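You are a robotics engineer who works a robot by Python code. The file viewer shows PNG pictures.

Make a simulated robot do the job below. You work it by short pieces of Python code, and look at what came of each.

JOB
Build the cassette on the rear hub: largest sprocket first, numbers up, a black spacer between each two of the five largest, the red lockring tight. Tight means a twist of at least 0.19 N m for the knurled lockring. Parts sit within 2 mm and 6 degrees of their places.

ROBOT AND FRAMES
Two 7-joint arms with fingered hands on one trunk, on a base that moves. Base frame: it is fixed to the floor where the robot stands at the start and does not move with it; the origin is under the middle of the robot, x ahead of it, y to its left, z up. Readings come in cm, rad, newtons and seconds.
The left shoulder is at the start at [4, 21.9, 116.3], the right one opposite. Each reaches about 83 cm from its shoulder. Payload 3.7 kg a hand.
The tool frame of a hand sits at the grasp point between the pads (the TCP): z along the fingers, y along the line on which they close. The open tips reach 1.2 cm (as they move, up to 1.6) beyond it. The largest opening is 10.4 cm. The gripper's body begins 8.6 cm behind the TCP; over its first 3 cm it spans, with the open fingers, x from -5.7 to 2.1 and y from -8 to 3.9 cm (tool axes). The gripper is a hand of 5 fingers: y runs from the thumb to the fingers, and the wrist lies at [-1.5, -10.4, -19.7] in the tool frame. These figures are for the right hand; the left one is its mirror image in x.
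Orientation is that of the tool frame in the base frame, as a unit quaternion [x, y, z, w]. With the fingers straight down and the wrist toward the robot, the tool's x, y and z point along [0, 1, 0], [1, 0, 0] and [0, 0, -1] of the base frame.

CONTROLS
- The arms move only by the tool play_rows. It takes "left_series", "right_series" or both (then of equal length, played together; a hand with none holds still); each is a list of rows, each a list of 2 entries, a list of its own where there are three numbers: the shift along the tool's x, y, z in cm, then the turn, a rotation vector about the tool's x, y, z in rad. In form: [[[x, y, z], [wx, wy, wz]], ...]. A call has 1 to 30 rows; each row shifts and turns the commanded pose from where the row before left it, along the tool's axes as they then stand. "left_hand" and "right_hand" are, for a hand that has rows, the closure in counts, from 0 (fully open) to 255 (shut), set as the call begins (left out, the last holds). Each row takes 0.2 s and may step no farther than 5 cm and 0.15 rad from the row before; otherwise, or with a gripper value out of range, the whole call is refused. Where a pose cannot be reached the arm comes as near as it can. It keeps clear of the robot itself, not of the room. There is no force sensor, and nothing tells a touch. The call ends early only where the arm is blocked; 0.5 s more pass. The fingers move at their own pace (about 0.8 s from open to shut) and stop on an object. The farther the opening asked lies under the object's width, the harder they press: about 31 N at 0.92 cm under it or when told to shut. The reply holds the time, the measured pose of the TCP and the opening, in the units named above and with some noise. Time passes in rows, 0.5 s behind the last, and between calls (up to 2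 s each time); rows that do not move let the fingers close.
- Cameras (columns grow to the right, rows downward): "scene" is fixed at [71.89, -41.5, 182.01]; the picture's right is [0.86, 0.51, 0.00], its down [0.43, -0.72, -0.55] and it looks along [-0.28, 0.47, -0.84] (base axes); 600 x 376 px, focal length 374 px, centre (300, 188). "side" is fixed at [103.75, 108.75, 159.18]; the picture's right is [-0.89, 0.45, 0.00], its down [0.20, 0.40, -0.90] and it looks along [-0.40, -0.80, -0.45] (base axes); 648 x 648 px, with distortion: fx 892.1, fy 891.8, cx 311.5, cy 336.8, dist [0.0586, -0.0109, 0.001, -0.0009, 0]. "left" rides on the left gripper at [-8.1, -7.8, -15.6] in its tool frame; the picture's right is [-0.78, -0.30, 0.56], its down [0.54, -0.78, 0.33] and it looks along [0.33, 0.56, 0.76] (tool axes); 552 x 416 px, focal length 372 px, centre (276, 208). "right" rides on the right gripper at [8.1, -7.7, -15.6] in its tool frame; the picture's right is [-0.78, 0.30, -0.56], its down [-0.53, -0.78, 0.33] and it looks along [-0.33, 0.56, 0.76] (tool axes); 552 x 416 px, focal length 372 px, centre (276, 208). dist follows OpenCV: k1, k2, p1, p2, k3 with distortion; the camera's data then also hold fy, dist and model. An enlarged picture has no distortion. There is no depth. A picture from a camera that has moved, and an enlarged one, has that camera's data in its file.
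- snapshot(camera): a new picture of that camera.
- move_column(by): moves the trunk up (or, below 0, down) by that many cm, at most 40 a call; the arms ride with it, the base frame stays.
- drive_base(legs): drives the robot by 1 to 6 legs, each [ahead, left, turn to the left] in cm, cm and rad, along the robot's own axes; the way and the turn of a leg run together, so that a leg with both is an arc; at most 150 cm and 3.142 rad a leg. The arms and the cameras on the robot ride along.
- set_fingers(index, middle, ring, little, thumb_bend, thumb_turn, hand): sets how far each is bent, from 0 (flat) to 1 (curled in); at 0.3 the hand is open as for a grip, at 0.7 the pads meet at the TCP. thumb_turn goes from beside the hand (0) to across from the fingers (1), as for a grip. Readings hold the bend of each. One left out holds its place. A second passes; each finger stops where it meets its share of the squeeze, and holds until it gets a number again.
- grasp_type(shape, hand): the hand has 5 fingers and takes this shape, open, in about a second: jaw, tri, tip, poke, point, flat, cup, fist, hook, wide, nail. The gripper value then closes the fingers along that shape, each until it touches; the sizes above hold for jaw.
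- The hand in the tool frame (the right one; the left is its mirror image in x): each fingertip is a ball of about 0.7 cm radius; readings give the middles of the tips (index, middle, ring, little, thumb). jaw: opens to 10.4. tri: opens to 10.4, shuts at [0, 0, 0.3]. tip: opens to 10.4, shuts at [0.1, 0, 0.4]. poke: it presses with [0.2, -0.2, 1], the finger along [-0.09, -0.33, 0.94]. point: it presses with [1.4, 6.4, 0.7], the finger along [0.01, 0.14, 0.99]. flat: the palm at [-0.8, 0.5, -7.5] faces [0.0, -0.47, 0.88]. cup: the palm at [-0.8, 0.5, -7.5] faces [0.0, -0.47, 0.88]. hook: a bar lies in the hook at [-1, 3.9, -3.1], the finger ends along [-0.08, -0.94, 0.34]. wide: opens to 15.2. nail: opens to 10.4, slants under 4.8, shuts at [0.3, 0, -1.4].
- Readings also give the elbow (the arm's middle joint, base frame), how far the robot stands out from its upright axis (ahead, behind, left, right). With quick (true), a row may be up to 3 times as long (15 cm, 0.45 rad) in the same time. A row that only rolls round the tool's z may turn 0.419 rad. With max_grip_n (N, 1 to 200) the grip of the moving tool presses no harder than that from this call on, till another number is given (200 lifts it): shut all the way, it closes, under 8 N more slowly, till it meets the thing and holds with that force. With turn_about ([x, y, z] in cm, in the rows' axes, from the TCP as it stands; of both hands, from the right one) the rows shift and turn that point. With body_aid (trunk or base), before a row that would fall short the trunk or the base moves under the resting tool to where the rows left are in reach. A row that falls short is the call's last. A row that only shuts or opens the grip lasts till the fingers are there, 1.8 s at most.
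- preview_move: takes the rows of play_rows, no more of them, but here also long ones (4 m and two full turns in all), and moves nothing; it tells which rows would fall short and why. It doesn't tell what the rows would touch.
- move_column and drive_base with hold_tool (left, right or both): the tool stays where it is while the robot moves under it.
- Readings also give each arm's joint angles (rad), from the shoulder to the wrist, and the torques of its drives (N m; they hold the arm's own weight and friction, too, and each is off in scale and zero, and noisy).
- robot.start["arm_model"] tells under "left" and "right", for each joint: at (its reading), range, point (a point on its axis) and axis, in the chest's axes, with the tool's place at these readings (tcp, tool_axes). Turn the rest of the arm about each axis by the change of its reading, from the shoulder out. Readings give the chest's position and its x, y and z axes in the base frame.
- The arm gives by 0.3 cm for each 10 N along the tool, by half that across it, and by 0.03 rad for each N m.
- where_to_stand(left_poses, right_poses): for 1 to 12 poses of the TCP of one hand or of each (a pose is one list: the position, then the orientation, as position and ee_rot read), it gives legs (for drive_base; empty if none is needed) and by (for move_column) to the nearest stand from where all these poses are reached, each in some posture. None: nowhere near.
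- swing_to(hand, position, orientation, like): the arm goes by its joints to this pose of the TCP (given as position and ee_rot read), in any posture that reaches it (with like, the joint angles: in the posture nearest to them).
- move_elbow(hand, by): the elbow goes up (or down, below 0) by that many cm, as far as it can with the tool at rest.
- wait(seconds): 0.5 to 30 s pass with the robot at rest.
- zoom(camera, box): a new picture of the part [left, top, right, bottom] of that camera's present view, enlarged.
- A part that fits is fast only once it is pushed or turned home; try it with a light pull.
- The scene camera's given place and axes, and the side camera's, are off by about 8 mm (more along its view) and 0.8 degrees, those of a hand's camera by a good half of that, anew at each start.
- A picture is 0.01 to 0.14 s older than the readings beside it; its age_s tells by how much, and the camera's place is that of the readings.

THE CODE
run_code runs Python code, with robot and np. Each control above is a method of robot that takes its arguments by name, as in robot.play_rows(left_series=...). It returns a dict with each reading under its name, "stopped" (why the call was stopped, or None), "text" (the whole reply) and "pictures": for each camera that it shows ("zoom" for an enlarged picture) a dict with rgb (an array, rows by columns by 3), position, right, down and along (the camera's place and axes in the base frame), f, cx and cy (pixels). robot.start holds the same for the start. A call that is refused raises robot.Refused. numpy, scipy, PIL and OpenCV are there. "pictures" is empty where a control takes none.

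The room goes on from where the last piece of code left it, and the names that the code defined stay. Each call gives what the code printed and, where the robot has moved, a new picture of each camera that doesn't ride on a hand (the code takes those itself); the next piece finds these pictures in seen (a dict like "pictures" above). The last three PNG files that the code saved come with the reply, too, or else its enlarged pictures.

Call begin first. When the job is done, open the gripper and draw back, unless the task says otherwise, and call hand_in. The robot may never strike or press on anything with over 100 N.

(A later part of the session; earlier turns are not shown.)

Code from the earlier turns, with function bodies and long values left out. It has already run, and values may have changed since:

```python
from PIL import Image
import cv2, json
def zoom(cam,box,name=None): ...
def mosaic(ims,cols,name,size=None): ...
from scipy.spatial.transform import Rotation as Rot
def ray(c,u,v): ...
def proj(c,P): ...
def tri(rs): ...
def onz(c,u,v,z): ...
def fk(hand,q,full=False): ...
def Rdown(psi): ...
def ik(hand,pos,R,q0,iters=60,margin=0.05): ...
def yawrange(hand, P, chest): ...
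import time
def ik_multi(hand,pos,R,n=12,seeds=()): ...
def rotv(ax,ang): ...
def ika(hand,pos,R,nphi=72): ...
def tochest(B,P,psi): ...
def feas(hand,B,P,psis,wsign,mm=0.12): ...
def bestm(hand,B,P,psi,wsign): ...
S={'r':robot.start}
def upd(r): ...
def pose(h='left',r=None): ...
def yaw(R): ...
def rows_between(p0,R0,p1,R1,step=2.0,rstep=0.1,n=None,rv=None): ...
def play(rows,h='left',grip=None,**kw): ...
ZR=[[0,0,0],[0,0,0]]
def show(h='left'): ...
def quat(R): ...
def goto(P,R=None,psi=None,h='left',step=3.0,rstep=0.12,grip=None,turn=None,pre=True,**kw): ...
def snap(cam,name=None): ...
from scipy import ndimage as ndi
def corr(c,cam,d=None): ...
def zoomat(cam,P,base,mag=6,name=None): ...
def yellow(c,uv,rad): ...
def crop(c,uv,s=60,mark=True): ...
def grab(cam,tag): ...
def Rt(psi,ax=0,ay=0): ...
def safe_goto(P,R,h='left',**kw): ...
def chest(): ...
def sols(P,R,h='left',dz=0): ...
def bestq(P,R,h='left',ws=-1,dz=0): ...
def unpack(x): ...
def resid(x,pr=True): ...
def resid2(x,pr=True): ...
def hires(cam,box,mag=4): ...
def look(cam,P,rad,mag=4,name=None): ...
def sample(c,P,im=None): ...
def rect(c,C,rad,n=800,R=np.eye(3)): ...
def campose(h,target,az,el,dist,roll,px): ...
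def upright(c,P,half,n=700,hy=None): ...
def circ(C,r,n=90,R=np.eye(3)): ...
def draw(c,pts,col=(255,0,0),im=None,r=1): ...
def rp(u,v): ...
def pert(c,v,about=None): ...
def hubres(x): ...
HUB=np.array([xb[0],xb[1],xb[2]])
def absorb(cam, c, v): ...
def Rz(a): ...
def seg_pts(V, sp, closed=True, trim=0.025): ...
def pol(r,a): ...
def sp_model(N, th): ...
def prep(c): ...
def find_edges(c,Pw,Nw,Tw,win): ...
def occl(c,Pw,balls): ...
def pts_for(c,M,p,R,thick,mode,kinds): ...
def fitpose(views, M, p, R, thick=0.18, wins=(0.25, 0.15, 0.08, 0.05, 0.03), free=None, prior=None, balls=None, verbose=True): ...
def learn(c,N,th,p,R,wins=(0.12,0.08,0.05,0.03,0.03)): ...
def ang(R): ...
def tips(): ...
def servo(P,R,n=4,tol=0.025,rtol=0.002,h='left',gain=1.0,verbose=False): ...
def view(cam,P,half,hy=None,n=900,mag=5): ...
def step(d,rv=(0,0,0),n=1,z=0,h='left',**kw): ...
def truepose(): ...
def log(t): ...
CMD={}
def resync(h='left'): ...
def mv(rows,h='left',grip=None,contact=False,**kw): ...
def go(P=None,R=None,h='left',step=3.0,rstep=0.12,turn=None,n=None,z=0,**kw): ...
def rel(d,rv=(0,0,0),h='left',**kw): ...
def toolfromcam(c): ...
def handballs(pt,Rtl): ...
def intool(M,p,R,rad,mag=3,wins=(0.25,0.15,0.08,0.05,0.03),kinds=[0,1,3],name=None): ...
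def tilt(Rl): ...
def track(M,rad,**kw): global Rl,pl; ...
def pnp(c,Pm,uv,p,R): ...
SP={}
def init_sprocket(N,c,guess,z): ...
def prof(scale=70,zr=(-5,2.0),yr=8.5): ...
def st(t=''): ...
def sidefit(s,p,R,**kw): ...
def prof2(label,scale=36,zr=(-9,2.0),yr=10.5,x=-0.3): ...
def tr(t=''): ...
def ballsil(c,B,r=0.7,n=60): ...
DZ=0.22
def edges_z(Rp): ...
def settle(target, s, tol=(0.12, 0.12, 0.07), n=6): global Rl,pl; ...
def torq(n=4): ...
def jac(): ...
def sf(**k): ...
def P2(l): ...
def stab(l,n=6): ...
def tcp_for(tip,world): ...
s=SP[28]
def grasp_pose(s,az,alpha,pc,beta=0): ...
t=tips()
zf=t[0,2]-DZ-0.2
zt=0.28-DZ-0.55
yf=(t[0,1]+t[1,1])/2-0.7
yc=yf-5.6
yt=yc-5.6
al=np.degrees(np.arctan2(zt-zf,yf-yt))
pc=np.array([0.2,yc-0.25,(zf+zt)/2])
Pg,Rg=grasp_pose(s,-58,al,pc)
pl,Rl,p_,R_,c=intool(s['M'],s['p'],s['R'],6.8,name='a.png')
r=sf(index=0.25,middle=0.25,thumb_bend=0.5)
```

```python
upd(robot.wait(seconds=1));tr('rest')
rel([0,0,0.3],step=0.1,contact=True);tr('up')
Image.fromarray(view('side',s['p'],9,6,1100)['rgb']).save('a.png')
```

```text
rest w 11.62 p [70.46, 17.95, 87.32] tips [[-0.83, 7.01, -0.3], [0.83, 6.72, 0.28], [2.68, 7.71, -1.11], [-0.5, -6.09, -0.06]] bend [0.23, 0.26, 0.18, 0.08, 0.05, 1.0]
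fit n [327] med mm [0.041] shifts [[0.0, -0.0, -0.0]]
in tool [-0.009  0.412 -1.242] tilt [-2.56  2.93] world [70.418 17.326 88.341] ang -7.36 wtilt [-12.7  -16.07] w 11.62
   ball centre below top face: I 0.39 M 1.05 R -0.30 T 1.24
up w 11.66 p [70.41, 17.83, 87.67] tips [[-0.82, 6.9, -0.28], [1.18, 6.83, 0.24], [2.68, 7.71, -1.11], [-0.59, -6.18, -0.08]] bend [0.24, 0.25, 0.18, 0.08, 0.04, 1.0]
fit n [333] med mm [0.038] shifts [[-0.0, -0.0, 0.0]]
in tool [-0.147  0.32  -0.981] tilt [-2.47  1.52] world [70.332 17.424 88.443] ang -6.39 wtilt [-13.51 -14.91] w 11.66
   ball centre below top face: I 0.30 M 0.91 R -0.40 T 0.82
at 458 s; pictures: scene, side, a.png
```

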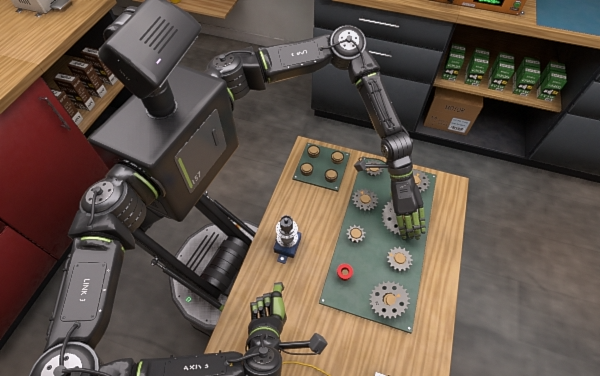

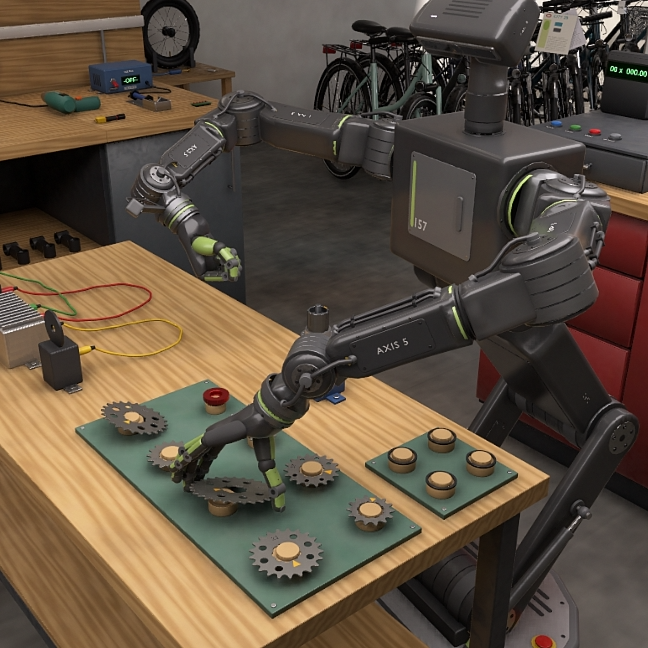

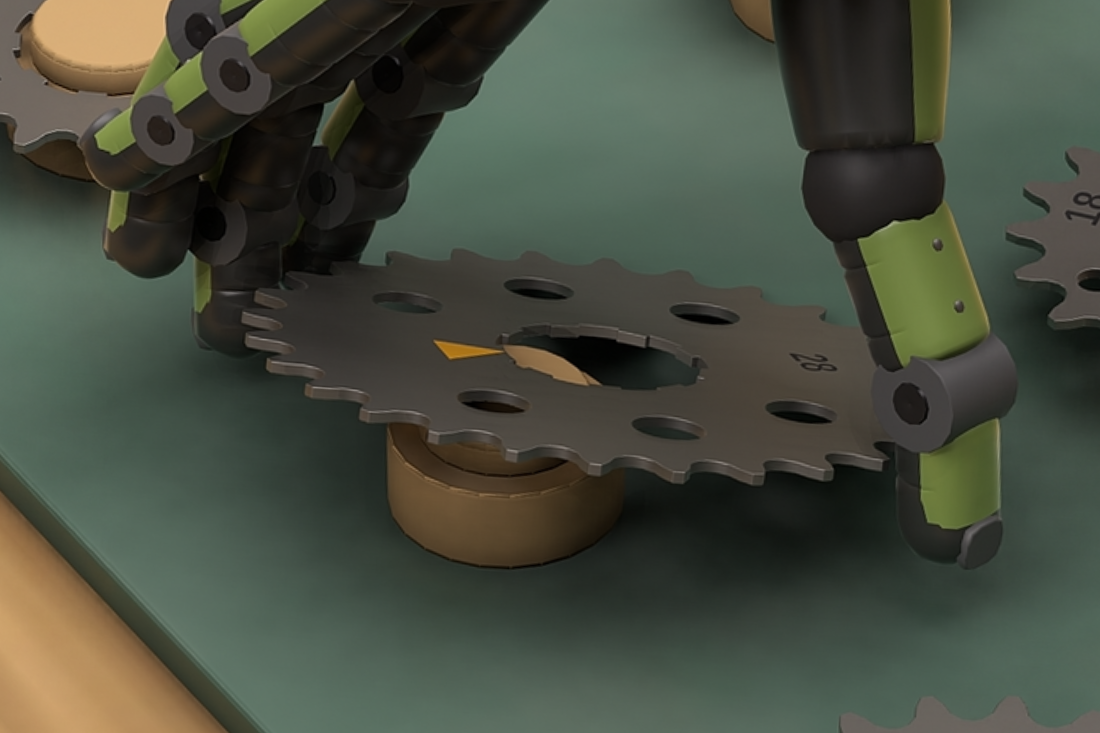

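```python
rel([0,0,-0.3],step=0.1,contact=True)
mv([ZR]*3,grip=15,contact=True);tr('open')
rel(-Rg[:,2]*6,step=1);robot.wait(seconds=.5)
def refit(s,p,R,name=None):
    c=look('left',p,s['Rp']+1.2,3);cs=look('side',p,s['Rp']+1,6);pt,Rtl=pose()
    p2,R2,sh=fitpose([(c,'top',[0,1,3],0.1),(cs,'both',[0,1,3],0)],s['M'],p,R,balls=handballs(pt,Rtl));print(p2,tilt(R2),ang(R2));s['p'],s['R']=p2,R2
    if name: u=upright(cs,p2,s['Rp']+1.2,1000,(s['Rp']+1.2)*.7);Image.fromarray(draw(u,p2+s['M'][0]@R2.T)).save(name)
pt,Rtl=pose();refit(s,pt+Rtl@(pl+[0,0,6]),Rtl@Rl,'a.png')
```

```text
open w 14.34 p [70.35, 17.9, 87.34] tips [[-0.68, 7.81, -1.0], [1.09, 7.93, -0.88], [2.7, 7.89, -1.39], [-0.07, -7.86, -1.06]] bend [0.18, 0.19, 0.16, 0.04, 0.0, 1.0]
fit n [98] med mm [0.079] shifts [[-0.0, 0.0, 0.0]]
in tool [-0.077  0.225 -1.548] tilt [-1.87  1.27] world [69.969 17.38  88.63 ] ang -5.51 wtilt [-13.1 -14.4] w 14.34
   ball centre below top face: I 0.16 M 0.33 R -0.12 T 0.43
fit n [176, 154] med mm [0.177, 0.168] shifts [[-0.149, 0.133, -0.107], [0.0, -0.0, 0.0]]
[70.15804617 17.14380918 88.86347736] [-14.24 -10.85] -5.425118178448406
at 463 s; pictures: scene, side, a.png
```

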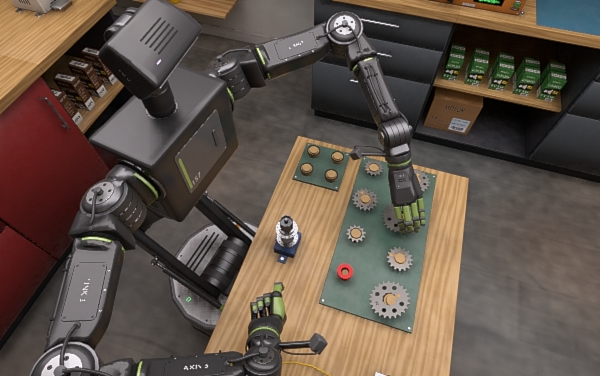

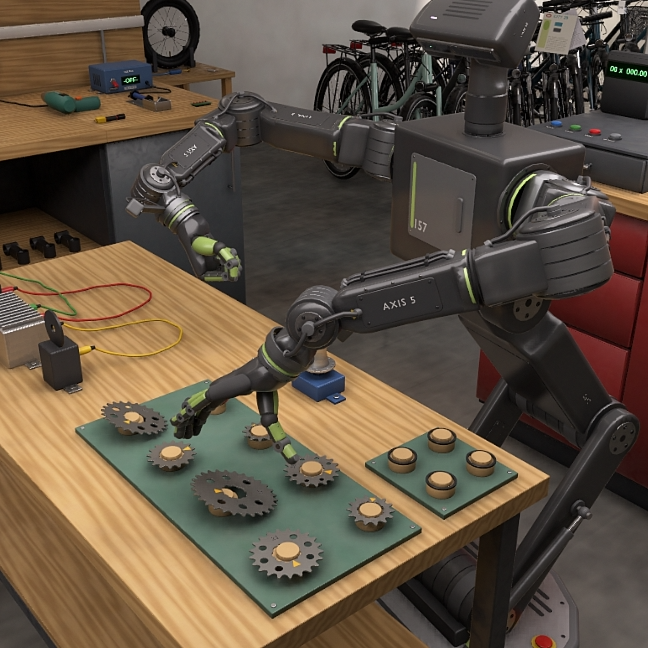

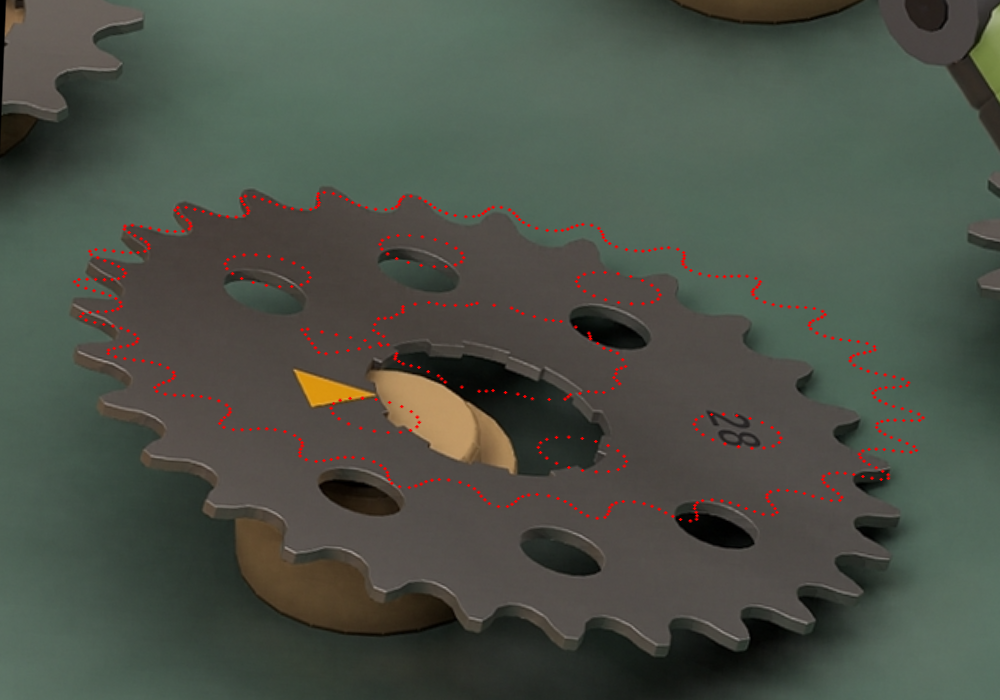

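```python
def dtmap(c):
    if 'dt' not in c:
        g=np.clip(prep(c)*1.5,0,255).astype(np.uint8)
        e=cv2.Canny(g,14,30,L2gradient=True);c['dt']=cv2.distanceTransform(255-e,cv2.DIST_L2,3)
    return c['dt']
def search(cams,M,p,R,sp=0.5,sr=(0.12,0.12,0.04),balls=None,n=600,it=22,kinds=(0,1,2,3)):
    P,Nn,K=M;sel=np.where(np.isin(K,kinds))[0];sel=np.r_[sel[K[sel]!=3][::2],sel[K[sel]==3],sel[K[sel]==1][1::2]];P=P[sel]
    mu=np.zeros(6);C=np.diag(np.r_[[sp]*3,sr]**2);rg=np.random.default_rng(1)
    vis=[occl(c,p+P@R.T,balls) for c in cams]
    for i in range(it):
        X=rg.multivariate_normal(mu,C,n);Rs=Rot.from_rotvec(X[:,3:]).as_matrix()@R
        W=p+X[:,None,:3]+np.einsum('nij,kj->nki',Rs,P);cost=0
        for c,v in zip(cams,vis):
            dt=dtmap(c);uv=proj(c,W[:,v]);sc=c['f']/np.linalg.norm(p-c['position'])
            d=ndi.map_coordinates(dt,[uv[...,1]-.5,uv[...,0]-.5],order=0,mode='constant',cval=1e3)/sc
            cost=cost+np.minimum(d,0.35 if i<it/2 else 0.15).mean(1)
        E=X[np.argsort(cost)[:n//15]];C=0.45*C+0.55*((E-mu).T@(E-mu)/len(E));mu=E.mean(0)
    return p+mu[:3],Rot.from_rotvec(mu[3:]).as_matrix()@R
def refit(s,p,R,name=None,sp=0.5):
    c=look('left',p,s['Rp']+1.8,3);cs=look('side',p,s['Rp']+1.6,5);pt,Rtl=pose();B=handballs(pt,Rtl)
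    if sp: p,R=search([c,cs],s['M'],p,R,sp,balls=B)
    p2,R2,sh=fitpose([(c,'top',[0,1,3],0.1),(cs,'both',[0,1,3],0)],s['M'],p,R,balls=B);print(p2,tilt(R2),ang(R2));s['p'],s['R']=p2,R2
    if name: u=upright(cs,p2,s['Rp']+1.2,1000,(s['Rp']+1.2)*.7);Image.fromarray(draw(u,p2+s['M'][0]@R2.T)).save(name)
t0=time.time();refit(s,np.array([70.2,17.4,88.2]),Rot.from_rotvec([0,-0.33,0]).as_matrix()@Rz(-6),'a.png');print(time.time()-t0)
```

```text
fit n [556, 712] med mm [0.047, 0.067] shifts [[-0.03, 0.034, -0.109], [0.0, -0.0, 0.0]]
[70.38097703 17.28453793 88.0379506 ] [-16.76  -1.54] -5.6870711377151135
11.515836000442505
at 463 s; pictures: a.png
```

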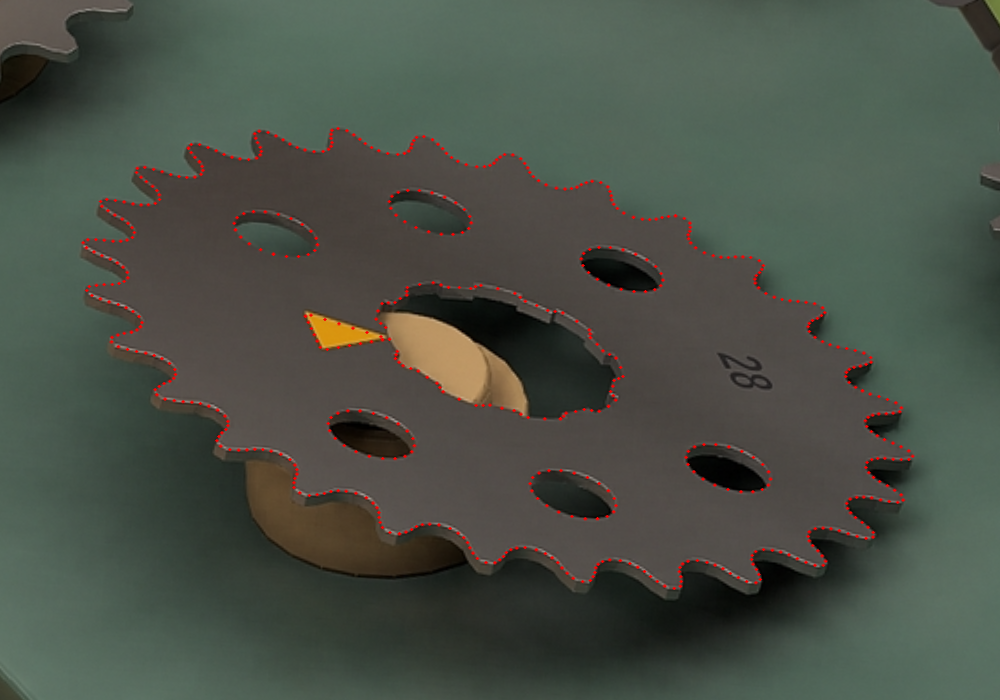

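```python
s=SP[21];Rg=Rt(-27);go([68,26,97],Rg,grip=70)
Pg=np.array([s['p'][0],s['p'][1],87.85])-Rg@[0.25,0.9,0]
go(Pg+[0,0,2],Rg,grip=78);go(Pg,Rg,step=0.5)
settle([0.25,0.9,-0.05],s);st()
mv([ZR]*3,grip=255,contact=True,max_grip_n=5);tr('5N');print(Rg.T@(pose()[0]-CMD['left'][0]))
upd(robot.wait(seconds=2));tr('wait');print(Rg.T@(pose()[0]-CMD['left'][0]))
Image.fromarray(prof(zr=(-4,2),yr=7.5)).save('a.png')
```

```text
fit n [372] med mm [0.04] shifts [[-0.0, -0.0, 0.0]]
  settle [0.101 0.684 0.056] [ 0.08 -0.04]
fit n [368] med mm [0.041] shifts [[-0.0, -0.0, 0.0]]
  settle [ 0.184  0.768 -0.021] [ 0.02 -0.01]
fit n [356] med mm [0.041] shifts [[0.0, -0.0, -0.0]]
  settle [ 0.357  0.796 -0.081] [ 0.09 -0.03]
 w 10.47 p [68.04, 31.26, 87.68] tips [[-0.6, 5.99, 0.23], [1.13, 6.06, 0.25], [2.71, 6.05, -0.08], [-0.01, -5.97, 0.12]] bend [0.29, 0.3, 0.3, 0.29, 0.3, 0.97]
5N w 7.14 p [68.02, 31.25, 87.67] tips [[-0.6, 5.66, 0.3], [1.18, 5.4, 0.32], [2.76, 5.15, 0.0], [0.02, -4.22, 0.27]] bend [0.33, 0.33, 0.36, 0.28, 0.52, 0.98]
fit n [311] med mm [0.036] shifts [[-0.0, -0.0, 0.0]]
in tool [ 0.312  0.574 -0.225] tilt [-0.95 -0.15] world [68.954 31.252 87.956] ang 94.97 wtilt [-0.54 -0.82] w 7.14
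   ball centre below top face: I 0.30 M 0.35 R 0.06 T 0.26
[-0.1281554   0.01943902  0.10378618]
wait w 7.28 p [68.01, 31.27, 87.66] tips [[-0.6, 5.66, 0.3], [1.13, 5.49, 0.28], [2.71, 5.21, -0.01], [0.02, -4.22, 0.27]] bend [0.32, 0.33, 0.35, 0.28, 0.52, 0.98]
fit n [317] med mm [0.039] shifts [[-0.0, -0.0, 0.0]]
in tool [ 0.302  0.573 -0.227] tilt [-1.17 -0.23] world [68.948 31.265 87.948] ang 94.67 wtilt [-0.71 -0.99] w 7.28
   ball centre below top face: I 0.31 M 0.32 R 0.06 T 0.26
[-0.11487518  0.00144915  0.11378618]
at 474 s; pictures: scene, side, a.png
```

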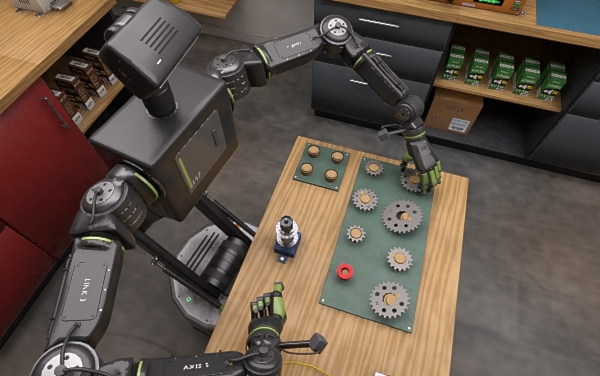

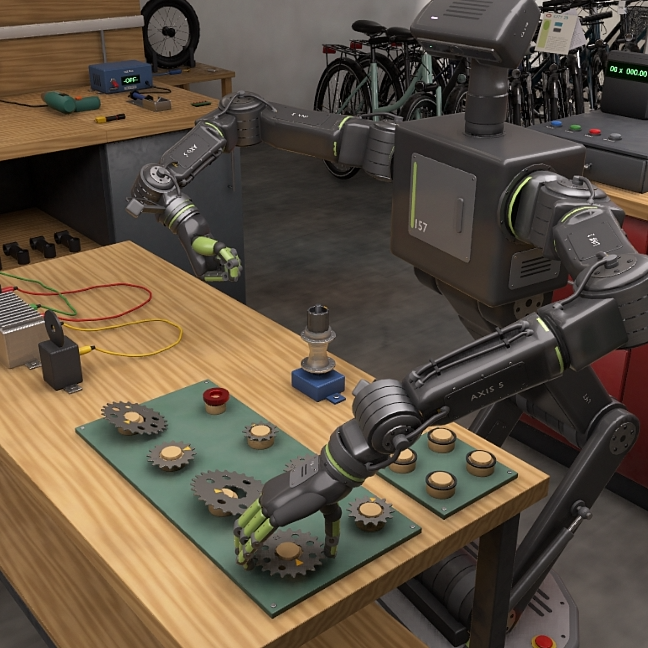

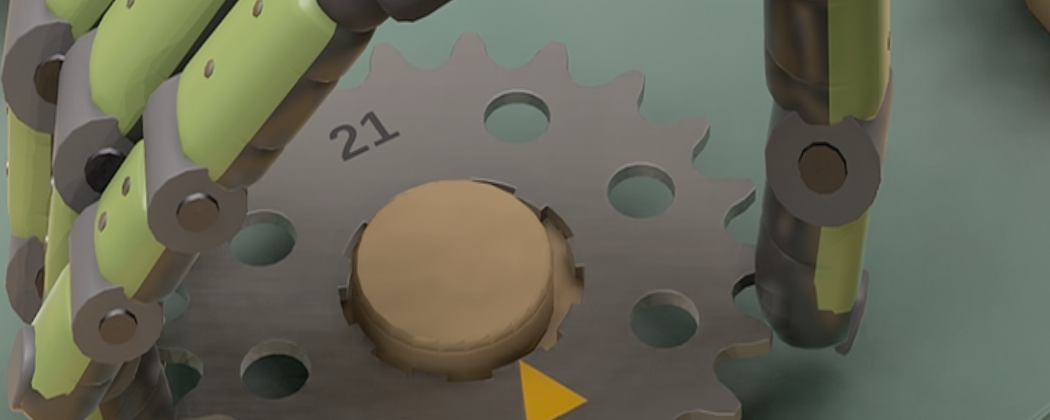

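```python
mv([ZR]*3,grip=255,contact=True,max_grip_n=10);tr('10N')
rel(np.array([0,0,0.25])+0.15*Rg[:,1],step=0.1,contact=True);tr('up')
upd(robot.wait(seconds=2));tr('wait')
rel(0.15*Rg[:,1],step=0.1,contact=True);tr('+y')
upd(robot.wait(seconds=2));tr('wait')
Image.fromarray(prof(zr=(-4,2),yr=7.5)).save('a.png')
```

```text
10N w 7.17 p [68.02, 31.25, 87.72] tips [[-0.46, 5.56, 0.41], [1.05, 5.58, 0.43], [2.72, 5.21, 0.04], [-0.13, -4.2, 0.33]] bend [0.32, 0.33, 0.36, 0.28, 0.56, 0.98]
fit n [310] med mm [0.039] shifts [[0.0, -0.0, -0.0]]
in tool [ 0.29   0.59  -0.214] tilt [-1.89  1.84] world [68.967 31.224 87.996] ang 95.66 wtilt [ 0.74 -2.52] w 7.17
   ball centre below top face: I 0.25 M 0.31 R -0.01 T 0.44
up w 7.18 p [68.15, 31.31, 87.91] tips [[-0.55, 5.56, 0.38], [1.05, 5.58, 0.43], [2.72, 5.21, 0.04], [-0.13, -4.2, 0.33]] bend [0.32, 0.33, 0.37, 0.28, 0.56, 0.98]
fit n [314] med mm [0.04] shifts [[-0.0, 0.0, -0.0]]
in tool [ 0.275  0.586 -0.182] tilt [-4.76  2.19] world [68.837 31.197 88.042] ang 95.61 wtilt [-0.22 -5.26] w 7.18
   ball centre below top face: I 0.11 M 0.29 R 0.06 T 0.42
wait w 7.21 p [68.17, 31.27, 87.94] tips [[-0.56, 5.66, 0.42], [1.05, 5.58, 0.43], [2.78, 4.99, 0.04], [-0.06, -4.13, 0.27]] bend [0.32, 0.33, 0.37, 0.28, 0.56, 0.99]
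fit n [317] med mm [0.042] shifts [[0.0, -0.0, -0.0]]
in tool [ 0.292  0.576 -0.173] tilt [-6.64  2.67] world [68.856 31.173 88.063] ang 95.04 wtilt [-0.64 -7.14] w 7.21
   ball centre below top face: I 0.07 M 0.27 R 0.11 T 0.38
+y w 7.28 p [68.29, 31.16, 88.0] tips [[-0.56, 5.66, 0.42], [1.05, 5.58, 0.43], [2.78, 4.99, 0.04], [-0.06, -4.13, 0.27]] bend [0.32, 0.33, 0.37, 0.28, 0.56, 0.99]
fit n [316] med mm [0.04] shifts [[-0.0, 0.0, -0.0]]
in tool [ 0.273  0.605 -0.173] tilt [-7.84  2.75] world [68.995 31.008 88.049] ang 95.22 wtilt [-0.95 -8.2 ] w 7.28
   ball centre below top face: I 0.05 M 0.29 R 0.16 T 0.38
wait w 7.28 p [68.29, 31.16, 88.02] tips [[-0.56, 5.56, 0.37], [1.05, 5.58, 0.43], [2.78, 4.99, 0.04], [-0.06, -4.13, 0.27]] bend [0.32, 0.33, 0.38, 0.28, 0.55, 0.99]
fit n [315] med mm [0.04] shifts [[-0.0, -0.0, 0.0]]
in tool [ 0.284  0.595 -0.175] tilt [-8.31  2.96] world [68.989 31.014 88.078] ang 95.07 wtilt [-1.   -8.71] w 7.28
   ball centre below top face: I -0.02 M 0.28 R 0.17 T 0.39
at 480 s; pictures: scene, side, a.png
```

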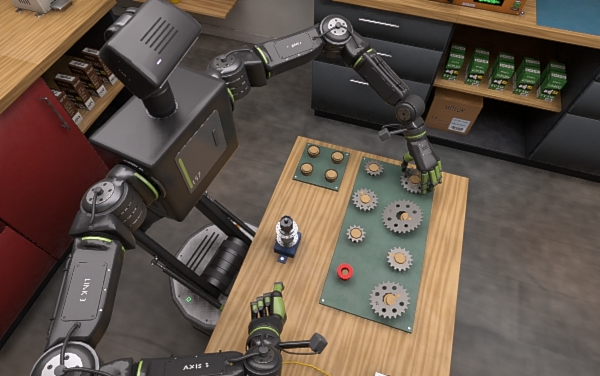

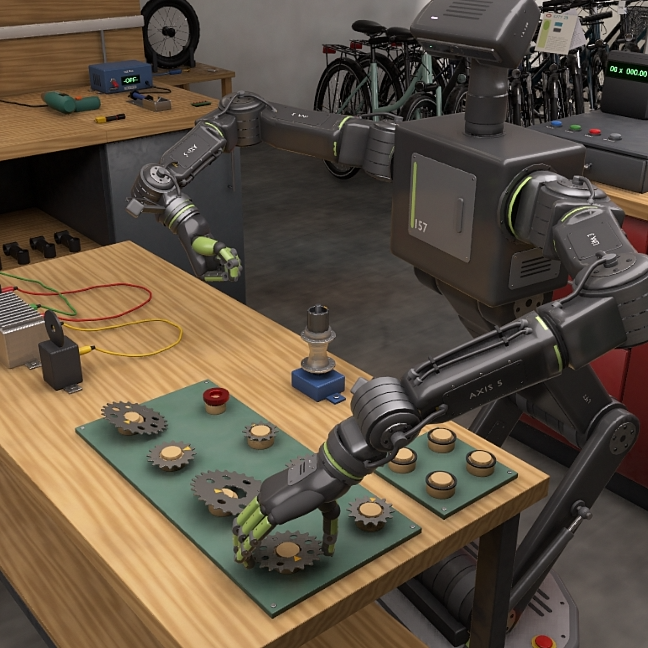

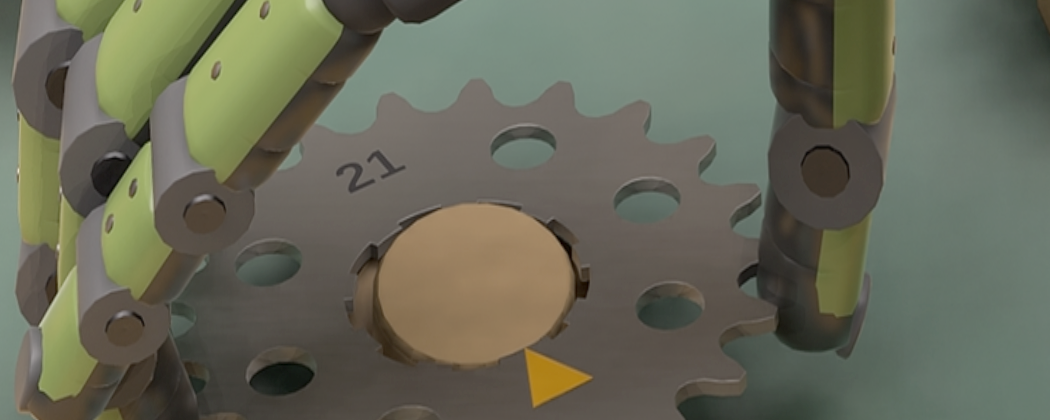

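```python
rel(np.array([0,0,-0.25])-0.15*Rg[:,1],step=0.1,contact=True);mv([ZR]*3,grip=70,contact=True)
rel([0,0,3],step=1);pl,Rl,p_,R_,c=intool(s['M'],s['p'],Rz(95),5.4);print(p_,tilt(R_),ang(R_));s['p']=np.array([p_[0],p_[1],87.85]);s['R']=Rz(ang(R_))
mv([ZR]*3,grip=15)
# fingers at y 7.35, thumb near -2.3
zf=-0.68-DZ-0.35;zt=0.3-DZ-0.12;al=np.degrees(np.arctan2(zt-zf,8.3));pc=np.array([0.45,2.65,(zf+zt)/2]);print(al,pc)
Pg,Rg=grasp_pose(s,-27,al,pc);go(Pg+[0,0,2],Rg);go(Pg,Rg,step=0.5)
settle(pc,s);st()
mv([ZR]*3,grip=255,contact=True,max_grip_n=5);upd(robot.wait(seconds=1));tr('5N')
Image.fromarray(prof(zr=(-5,2),yr=9)).save('a.png');snap('left','b.png');
```

```text
fit n [83] med mm [0.13] shifts [[-0.0, -0.0, 0.0]]
[69.0276485  31.01449467 88.00727141] [ 3.59 -1.76] 94.433254309648
8.294328552825693 [ 0.45   2.65  -0.645]
fit n [87] med mm [0.125] shifts [[0.0, 0.0, -0.0]]
  settle [ 0.472  2.883 -0.389] [-3.07 -4.89]
fit n [76] med mm [0.101] shifts [[-0.0, 0.0, 0.0]]
  settle [ 0.348  2.446 -0.862] [-0.26 -5.84]
fit n [89] med mm [0.105] shifts [[0.0, 0.0, -0.0]]
  settle [ 0.408  2.69  -0.574] [-1.69 -5.77]
fit n [84] med mm [0.111] shifts [[0.0, 0.0, -0.0]]
  settle [ 0.343  2.489 -0.865] [-1.33 -4.46]
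fit n [70] med mm [0.108] shifts [[0.0, -0.0, -0.0]]
  settle [ 0.696  2.594 -0.395] [-0.95 -9.89]
fit n [78] med mm [0.09] shifts [[0.0, 0.0, -0.0]]
  settle [ 0.297  2.533 -0.912] [ 0.43 -5.22]
 w 14.28 p [66.3, 31.85, 87.51] tips [[-0.65, 7.78, -0.98], [1.13, 7.83, -0.88], [2.76, 7.87, -1.37], [-0.03, -7.99, -1.04]] bend [0.18, 0.19, 0.16, 0.04, 0.0, 1.0]
5N w 12.22 p [66.67, 31.73, 88.1] tips [[-0.58, 5.68, 0.27], [1.09, 6.17, 0.39], [2.7, 5.29, 0.1], [0.01, -7.11, -0.63]] bend [0.31, 0.29, 0.35, 0.36, 0.0, 1.0]
fit n [65] med mm [0.11] shifts [[-0.0, -0.0, 0.0]]
in tool [ 0.562  2.593 -0.59 ] tilt [-2.99 -1.61] world [69.352 30.871 88.352] ang 93.37 wtilt [ 3.09 -5.19] w 12.22
   ball centre below top face: I 0.64 M 0.86 R 0.64 T -0.53
at 501 s; pictures: scene, side, a.png, b.png
```

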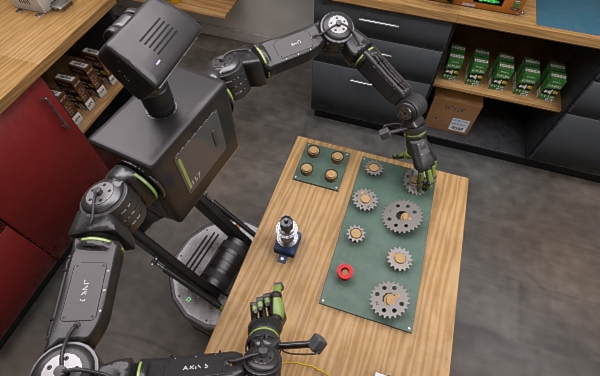

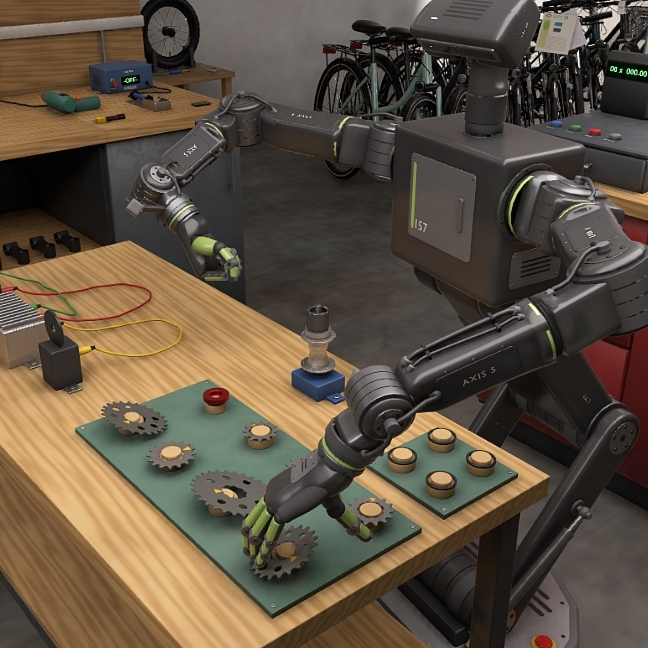

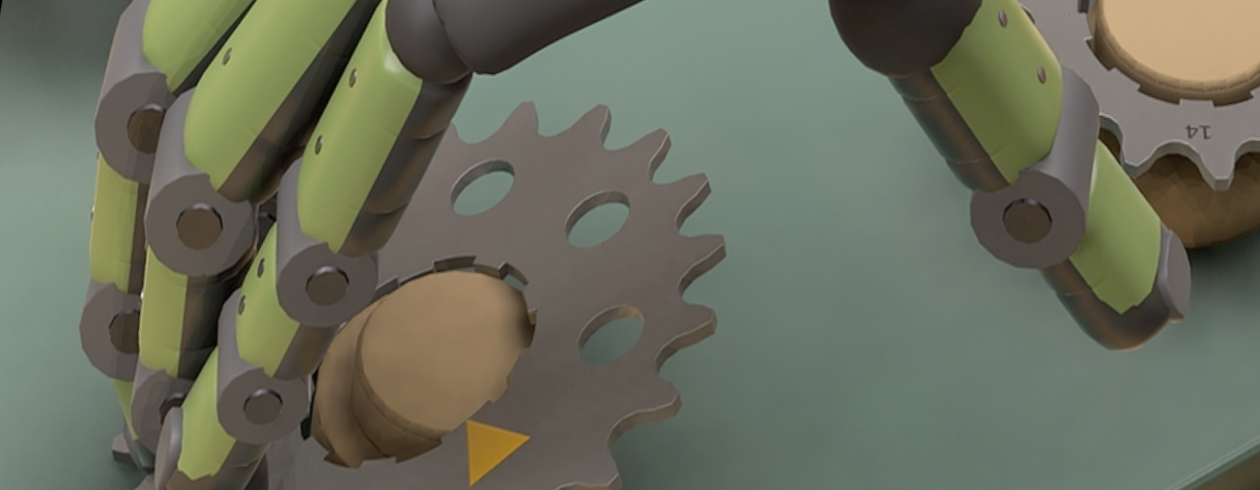

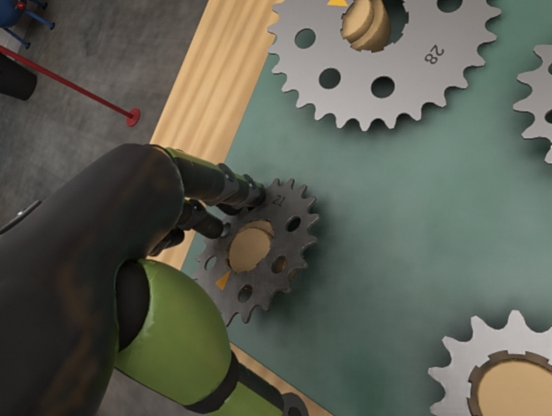

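```python
rel([0,0,1.0],step=0.25,contact=True,grip=30);rel([0,0,6],step=1);resync();robot.wait(seconds=.5)
_fit=fitpose
Q_={}
def quality(c,M,p,R,balls=None):
    P,Nn,K=M;k=(K!=2);Pw=p+P[k]@R.T;Nw=Nn[k]@R.T
    e,n,w,sc=find_edges(c,Pw,Nw,np.cross([0,0,1],Nn[k])@R.T,0.04);v=occl(c,Pw,balls)
    d=np.abs(((proj(c,Pw)-e)*n).sum(1))/sc
    return float(((w>0)&(d<0.015))[v].mean())
def intool(M,p,R,rad,mag=3,wins=(0.25,0.15,0.08,0.05,0.03),kinds=[0,1,3],name=None):
    c=look('left',p,rad+0.4,mag);pt,Rtl=toolfromcam(c);B=handballs(pt,Rtl)
    p2,R2,_=fitpose([(c,'top',kinds,0)],M,p,R,wins=wins,balls=B,verbose=False);q=quality(c,M,p2,R2,B)
    if q<0.42:
        p1,R1=search([c],M,p,R,0.5,(0.17,0.17,0.05),balls=B);p3,R3,_=fitpose([(c,'top',kinds,0)],M,p1,R1,wins=wins,balls=B,verbose=False);q3=quality(c,M,p3,R3,B)
        print('  searched: q %.2f -> %.2f'%(q,q3))
        if q3>q: p2,R2,q=p3,R3,q3
    if name or q<0.42: Image.fromarray(draw(c,p2+M[0]@R2.T)).save(name or 'bad.png')
    if q<0.42: raise RuntimeError('bad fit q=%.2f'%q)
    Q_['q']=q
    return Rtl.T@(p2-pt),Rtl.T@R2,p2,R2,c
ax=Rz(-27)@[0,1,0]
refit(s,np.array([69.9,30.8,88.0]),Rot.from_rotvec(ax*0.38).as_matrix()@Rz(95),'a.png')
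```

```text
fit n [452, 573] med mm [0.075, 0.067] shifts [[-0.077, -0.04, -0.058], [0.0, 0.0, 0.0]]
[69.59193823 30.88440502 88.10028337] [ 18.66 -11.48] 95.68381897937742
at 506 s; pictures: scene, side, a.png
```

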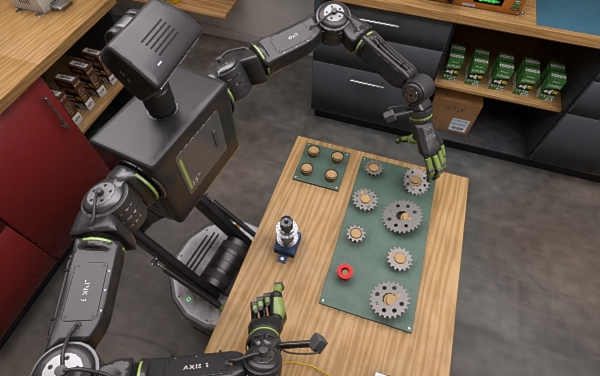

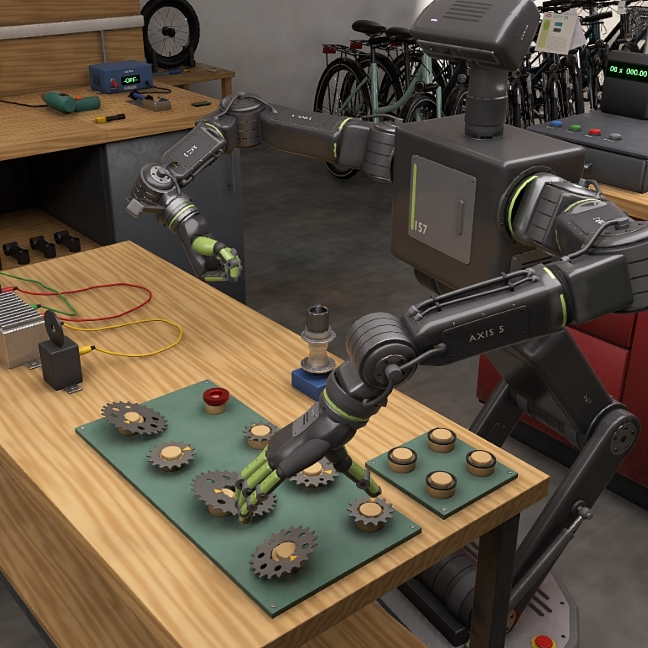

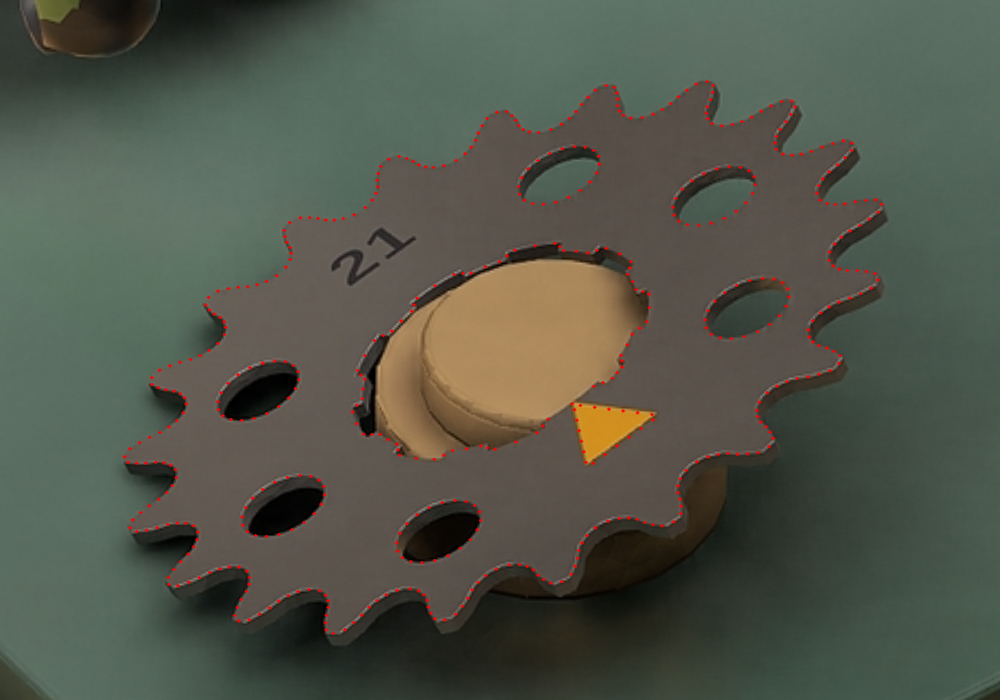

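```python
def Rpinch(az,pitch):
    # tool z points along azimuth az (deg), pitched down; fingers below, thumb on top
    a,p=np.radians([az,pitch]);d=np.array([np.cos(a),np.sin(a),0]);z=d*np.cos(p)-np.array([0,0,np.sin(p)]);y=-d*np.sin(p)-np.array([0,0,np.cos(p)])
    return np.stack([np.cross(y,z),y,z],1)
def lean(s):
    n=s['R'][:,2];return np.degrees(np.arctan2(n[1],n[0])),np.degrees(np.arccos(n[2]))
def allq(P,R,h='left',dz=0,B=None):
    if B is None: Q,El,mg=sols(P,R,h,dz)
    else:
        Rb=Rz(np.degrees(B[2]));cp=np.array([B[0],B[1],B[3]]);Q,El,mg=ika(h,Rb.T@(np.array(P)-cp),Rb.T@R);El=El@Rb.T+cp
    out=[]
    for ws in(-1,1):
        ok=(Q[:,1]<1.55)&(Q[:,5]*ws>0)&(El[:,2]>100)
        if ok.any(): i=np.argmax(np.where(ok,mg,-1));out.append((round(float(mg[i]),2),Q[i].round(2).tolist(),El[i].round(0).tolist()))
    return out
for N in(21,24,28): print(N,lean(SP[N]),ang(SP[N]['R']))
for p in(45,20,0): print('21',p,allq([67,32.5,89.3],Rpinch(-32,p)))
for p in(55,45,30):
    print('28',p,allq([74.7,17.7,89.3],Rpinch(185,p)),allq([74.7,17.7,89.3],Rpinch(185,p),B=(17,-5,-0.15,110)))
    print('24',p,allq([80.3,-7,89.2],Rpinch(177,p)),allq([80.3,-7,89.2],Rpinch(177,p),B=(20,-20,-0.15,110)))
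for az in(-60,-30,0,24,60,90):
    d=Rz(az)[:,0];print('hub',az,allq(HUB-4.6*d,Rpinch(az,-5)),'|',allq(HUB-4.6*d,Rpinch(az,-5),B=(-8,-20,0,116)))
```

```text
21 (np.float64(-31.590405991793798), np.float64(22.48220733480575)) 95.68381897937742
24 (np.float64(177.48422819137073), np.float64(19.85287479640396)) 46.74051316358013
28 (np.float64(-174.76323131062418), np.float64(17.079360744997953)) -5.6870711377151135
21 45 [(0.23, [1.93, -0.14, 2.33, 1.41, -1.96, -1.0, 1.45], [46.0, 14.0, 126.0]), (0.74, [1.62, 1.01, -1.82, 1.41, -1.48, 1.23, -0.25], [33.0, 42.0, 116.0])]
21 20 [(0.32, [1.76, 1.2, -2.16, 1.58, 1.91, -0.62, 2.68], [27.0, 44.0, 117.0]), (0.93, [0.68, 1.13, -0.7, 1.58, -1.7, 1.06, -0.4], [24.0, 43.0, 106.0])]
21 0 [(0.72, [0.77, 1.29, -1.1, 1.58, 2.05, -0.46, 2.28], [22.0, 45.0, 109.0]), (0.94, [0.27, 1.06, -0.32, 1.58, -1.51, 0.77, -0.72], [20.0, 42.0, 101.0])]
28 55 [] [(0.6, [1.81, 0.74, -1.97, 1.16, 1.81, -1.4, 0.6], [51.0, 32.0, 115.0]), (0.48, [1.69, 0.76, -1.74, 1.16, -1.48, 1.49, -2.52], [51.0, 33.0, 113.0])]
24 55 [] [(0.58, [1.77, 0.44, -1.98, 0.92, 1.9, -1.39, 0.52], [58.0, 8.0, 115.0]), (0.41, [1.6, 0.48, -1.6, 0.92, -1.56, 1.55, -2.6], [58.0, 9.0, 111.0])]
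28 45 [] [(0.47, [1.77, 0.59, -2.05, 0.86, 2.0, -1.53, 0.43], [53.0, 28.0, 115.0]), (0.33, [1.61, 0.63, -1.64, 0.86, -1.45, 1.68, -2.67], [53.0, 29.0, 111.0])]
24 45 [] [(0.42, [1.7, 0.24, -2.14, 0.49, 2.15, -1.58, 0.27], [59.0, 2.0, 113.0]), (0.18, [1.56, 0.27, -1.51, 0.49, -1.58, 1.72, -2.82], [59.0, 3.0, 110.0])]
28 30 [] []
24 30 [] []
hub -60 [] | [(0.64, [1.35, 1.22, -1.56, 1.87, 2.12, -0.53, 2.32], [8.0, 31.0, 113.0]), (0.64, [0.51, 0.94, -0.4, 1.87, -1.52, 1.02, -0.61], [7.0, 27.0, 100.0])]
hub -30 [] | [(0.23, [0.55, 1.01, -0.69, 2.29, 0.67, -0.93, -2.56], [7.0, 28.0, 102.0]), (0.23, [0.55, 1.01, -0.69, 2.29, -2.47, 0.93, 0.58], [7.0, 28.0, 102.0])]
hub 0 [(0.0, [-1.01, -0.4, -1.19, 2.47, -1.32, -0.88, -2.94], [-6.0, -1.0, 100.0]), (0.0, [-1.01, -0.4, -1.19, 2.47, 1.82, 0.88, 0.21], [-6.0, -1.0, 100.0])] | [(0.19, [0.93, 0.69, -1.21, 2.33, 0.15, -1.65, -1.84], [17.0, 21.0, 101.0]), (0.16, [2.02, 0.47, -2.38, 2.33, -2.71, 1.33, 2.25], [23.0, 15.0, 127.0])]
hub 24 [] | [(0.37, [1.92, 0.18, -2.2, 2.06, 0.87, -1.63, -0.73], [26.0, 6.0, 126.0]), (0.37, [1.92, 0.18, -2.2, 2.06, -2.27, 1.63, 2.42], [26.0, 6.0, 126.0])]
hub 60 [] | [(0.22, [1.87, -0.18, -2.24, 1.35, 1.41, -1.75, -0.67], [26.0, -5.0, 124.0]), (0.22, [1.87, -0.18, -2.24, 1.35, -1.73, 1.75, 2.47], [26.0, -5.0, 124.0])]
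hub 90 [] | []
at 506 s; pictures: none, as the robot has not moved
```

```python
s=SP[21]
def pinch_pose(s,az,pitch,r):
    # az: direction the tool z points (toward the centre); pinch point r from the centre in the mid plane
    n=s['R'][:,2];d=Rz(az)[:,0];d=d-n*(d@n)/n[2]*0;d=np.array([d[0],d[1],-(d[:2]@n[:2])/n[2]]);d/=np.linalg.norm(d)
    x=np.cross(-n,d);R0=np.stack([x,-n,d],1);p0=np.degrees(np.arcsin(-d[2]))
    R=R0@Rot.from_rotvec([-np.radians(pitch-p0),0,0]).as_matrix()
    return s['p']-0.09*n-r*d-R@[0,0,0.33-DZ],R,d
Pg,Rg,dd=pinch_pose(s,-31.6,40,3.2);print(Pg,Rg.round(3),Rpinch(-31.6,40).round(3))
go([60,30,114],Rt(-27));upd(robot.grasp_type(shape='tri',hand='left'));mv([ZR]*3,grip=218,max_grip_n=200);st()
Pup=np.array([62,33,112.]);qs=allq(Pup,Rg);print(qs)
q0=np.array(S['r']['left_joint angles']);cp,cR=chest();q1=np.array(qs[-1][1])
for t in np.linspace(0,1,9):
    p,R,pts,_=fk('left',q0+(q1-q0)*t,True);print((cR@p+cp).round(0),(cR@pts[3]+cp).round(0))
```

```text
[66.97247124 32.49590759 89.31149898] [[-0.524 -0.548  0.652]
 [-0.852  0.337 -0.401]
 [ 0.    -0.766 -0.643]] [[-0.524 -0.547  0.652]
 [-0.852  0.337 -0.401]
 [-0.    -0.766 -0.643]]
 w 1.26 p [60.49, 29.83, 113.9] tips [[-0.78, 1.54, 0.38], [0.93, 1.57, 0.46], [2.57, -0.74, -5.46], [0.03, -1.52, 0.31]] bend [0.64, 0.64, 0.95, 0.96, 0.66, 1.0]
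[(0.25, [2.45, -0.15, 2.26, 1.54, -2.27, -1.27, 1.53], [38.0, 13.0, 140.0]), (0.44, [2.27, 1.11, -2.0, 1.54, -1.23, 1.56, -0.23], [26.0, 43.0, 126.0])]
[ 60.  30. 114.] [ 25.  44. 126.]
[ 69.  35. 119.] [ 25.  44. 126.]
[ 74.  37. 127.] [ 25.  44. 126.]
[ 75.  34. 135.] [ 25.  43. 126.]
[ 74.  28. 138.] [ 26.  43. 126.]
[ 71.  22. 135.] [ 26.  43. 126.]
[ 68.  20. 127.] [ 26.  43. 126.]
[ 65.  24. 118.] [ 26.  43. 126.]
[ 62.  33. 112.] [ 27.  43. 126.]
at 511 s; pictures: scene, side
```

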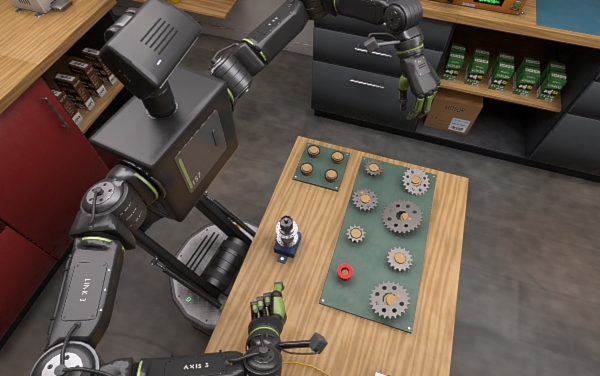

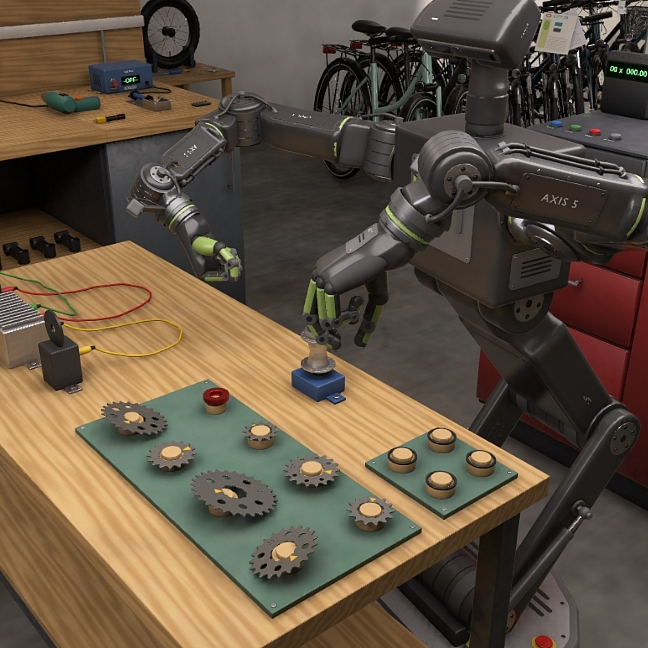

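```python
upd(robot.swing_to(hand='left',position=[float(x) for x in Pup],orientation=quat(Rg),like=[float(x) for x in q1]));resync();show()
go(Pg-dd*4+[0,0,4],Rg);go(Pg-dd*3,Rg,step=1);show();robot.wait(seconds=.5)
pl,Rl,p_,R_,c=intool(s['M'],s['p'],s['R'],5.2,name='b.png');print(pl,Q_,p_-s['p'],Rg.T@(s['p']-(Pg-dd*3)))
Image.fromarray(view('side',Pg,9,6,1100)['rgb']).save('a.png')
```

```text
left p [ 62.08  33.05 112.04] yaw 148.18 z [ 0.6509 -0.407  -0.6409] w 1.26 q [ 2.28  1.12 -2.    1.55 -1.23  1.57 -0.23] elb [ 26.  43. 126.]
left p [64.65 34.03 90.23] yaw 148.72 z [ 0.6516 -0.3956 -0.6473] w 1.26 q [ 1.86  1.11 -2.13  1.55 -1.37  1.06 -0.26] elb [ 29.  44. 119.]
[ 0.1000477  -1.93398529  5.72509686] {'q': 0.7750759878419453} [-0.06551294  0.19151215 -0.05032588] [ 2.90661585e-15 -1.95203825e+00  5.99537566e+00]
at 519 s; pictures: scene, side, b.png, a.png
```

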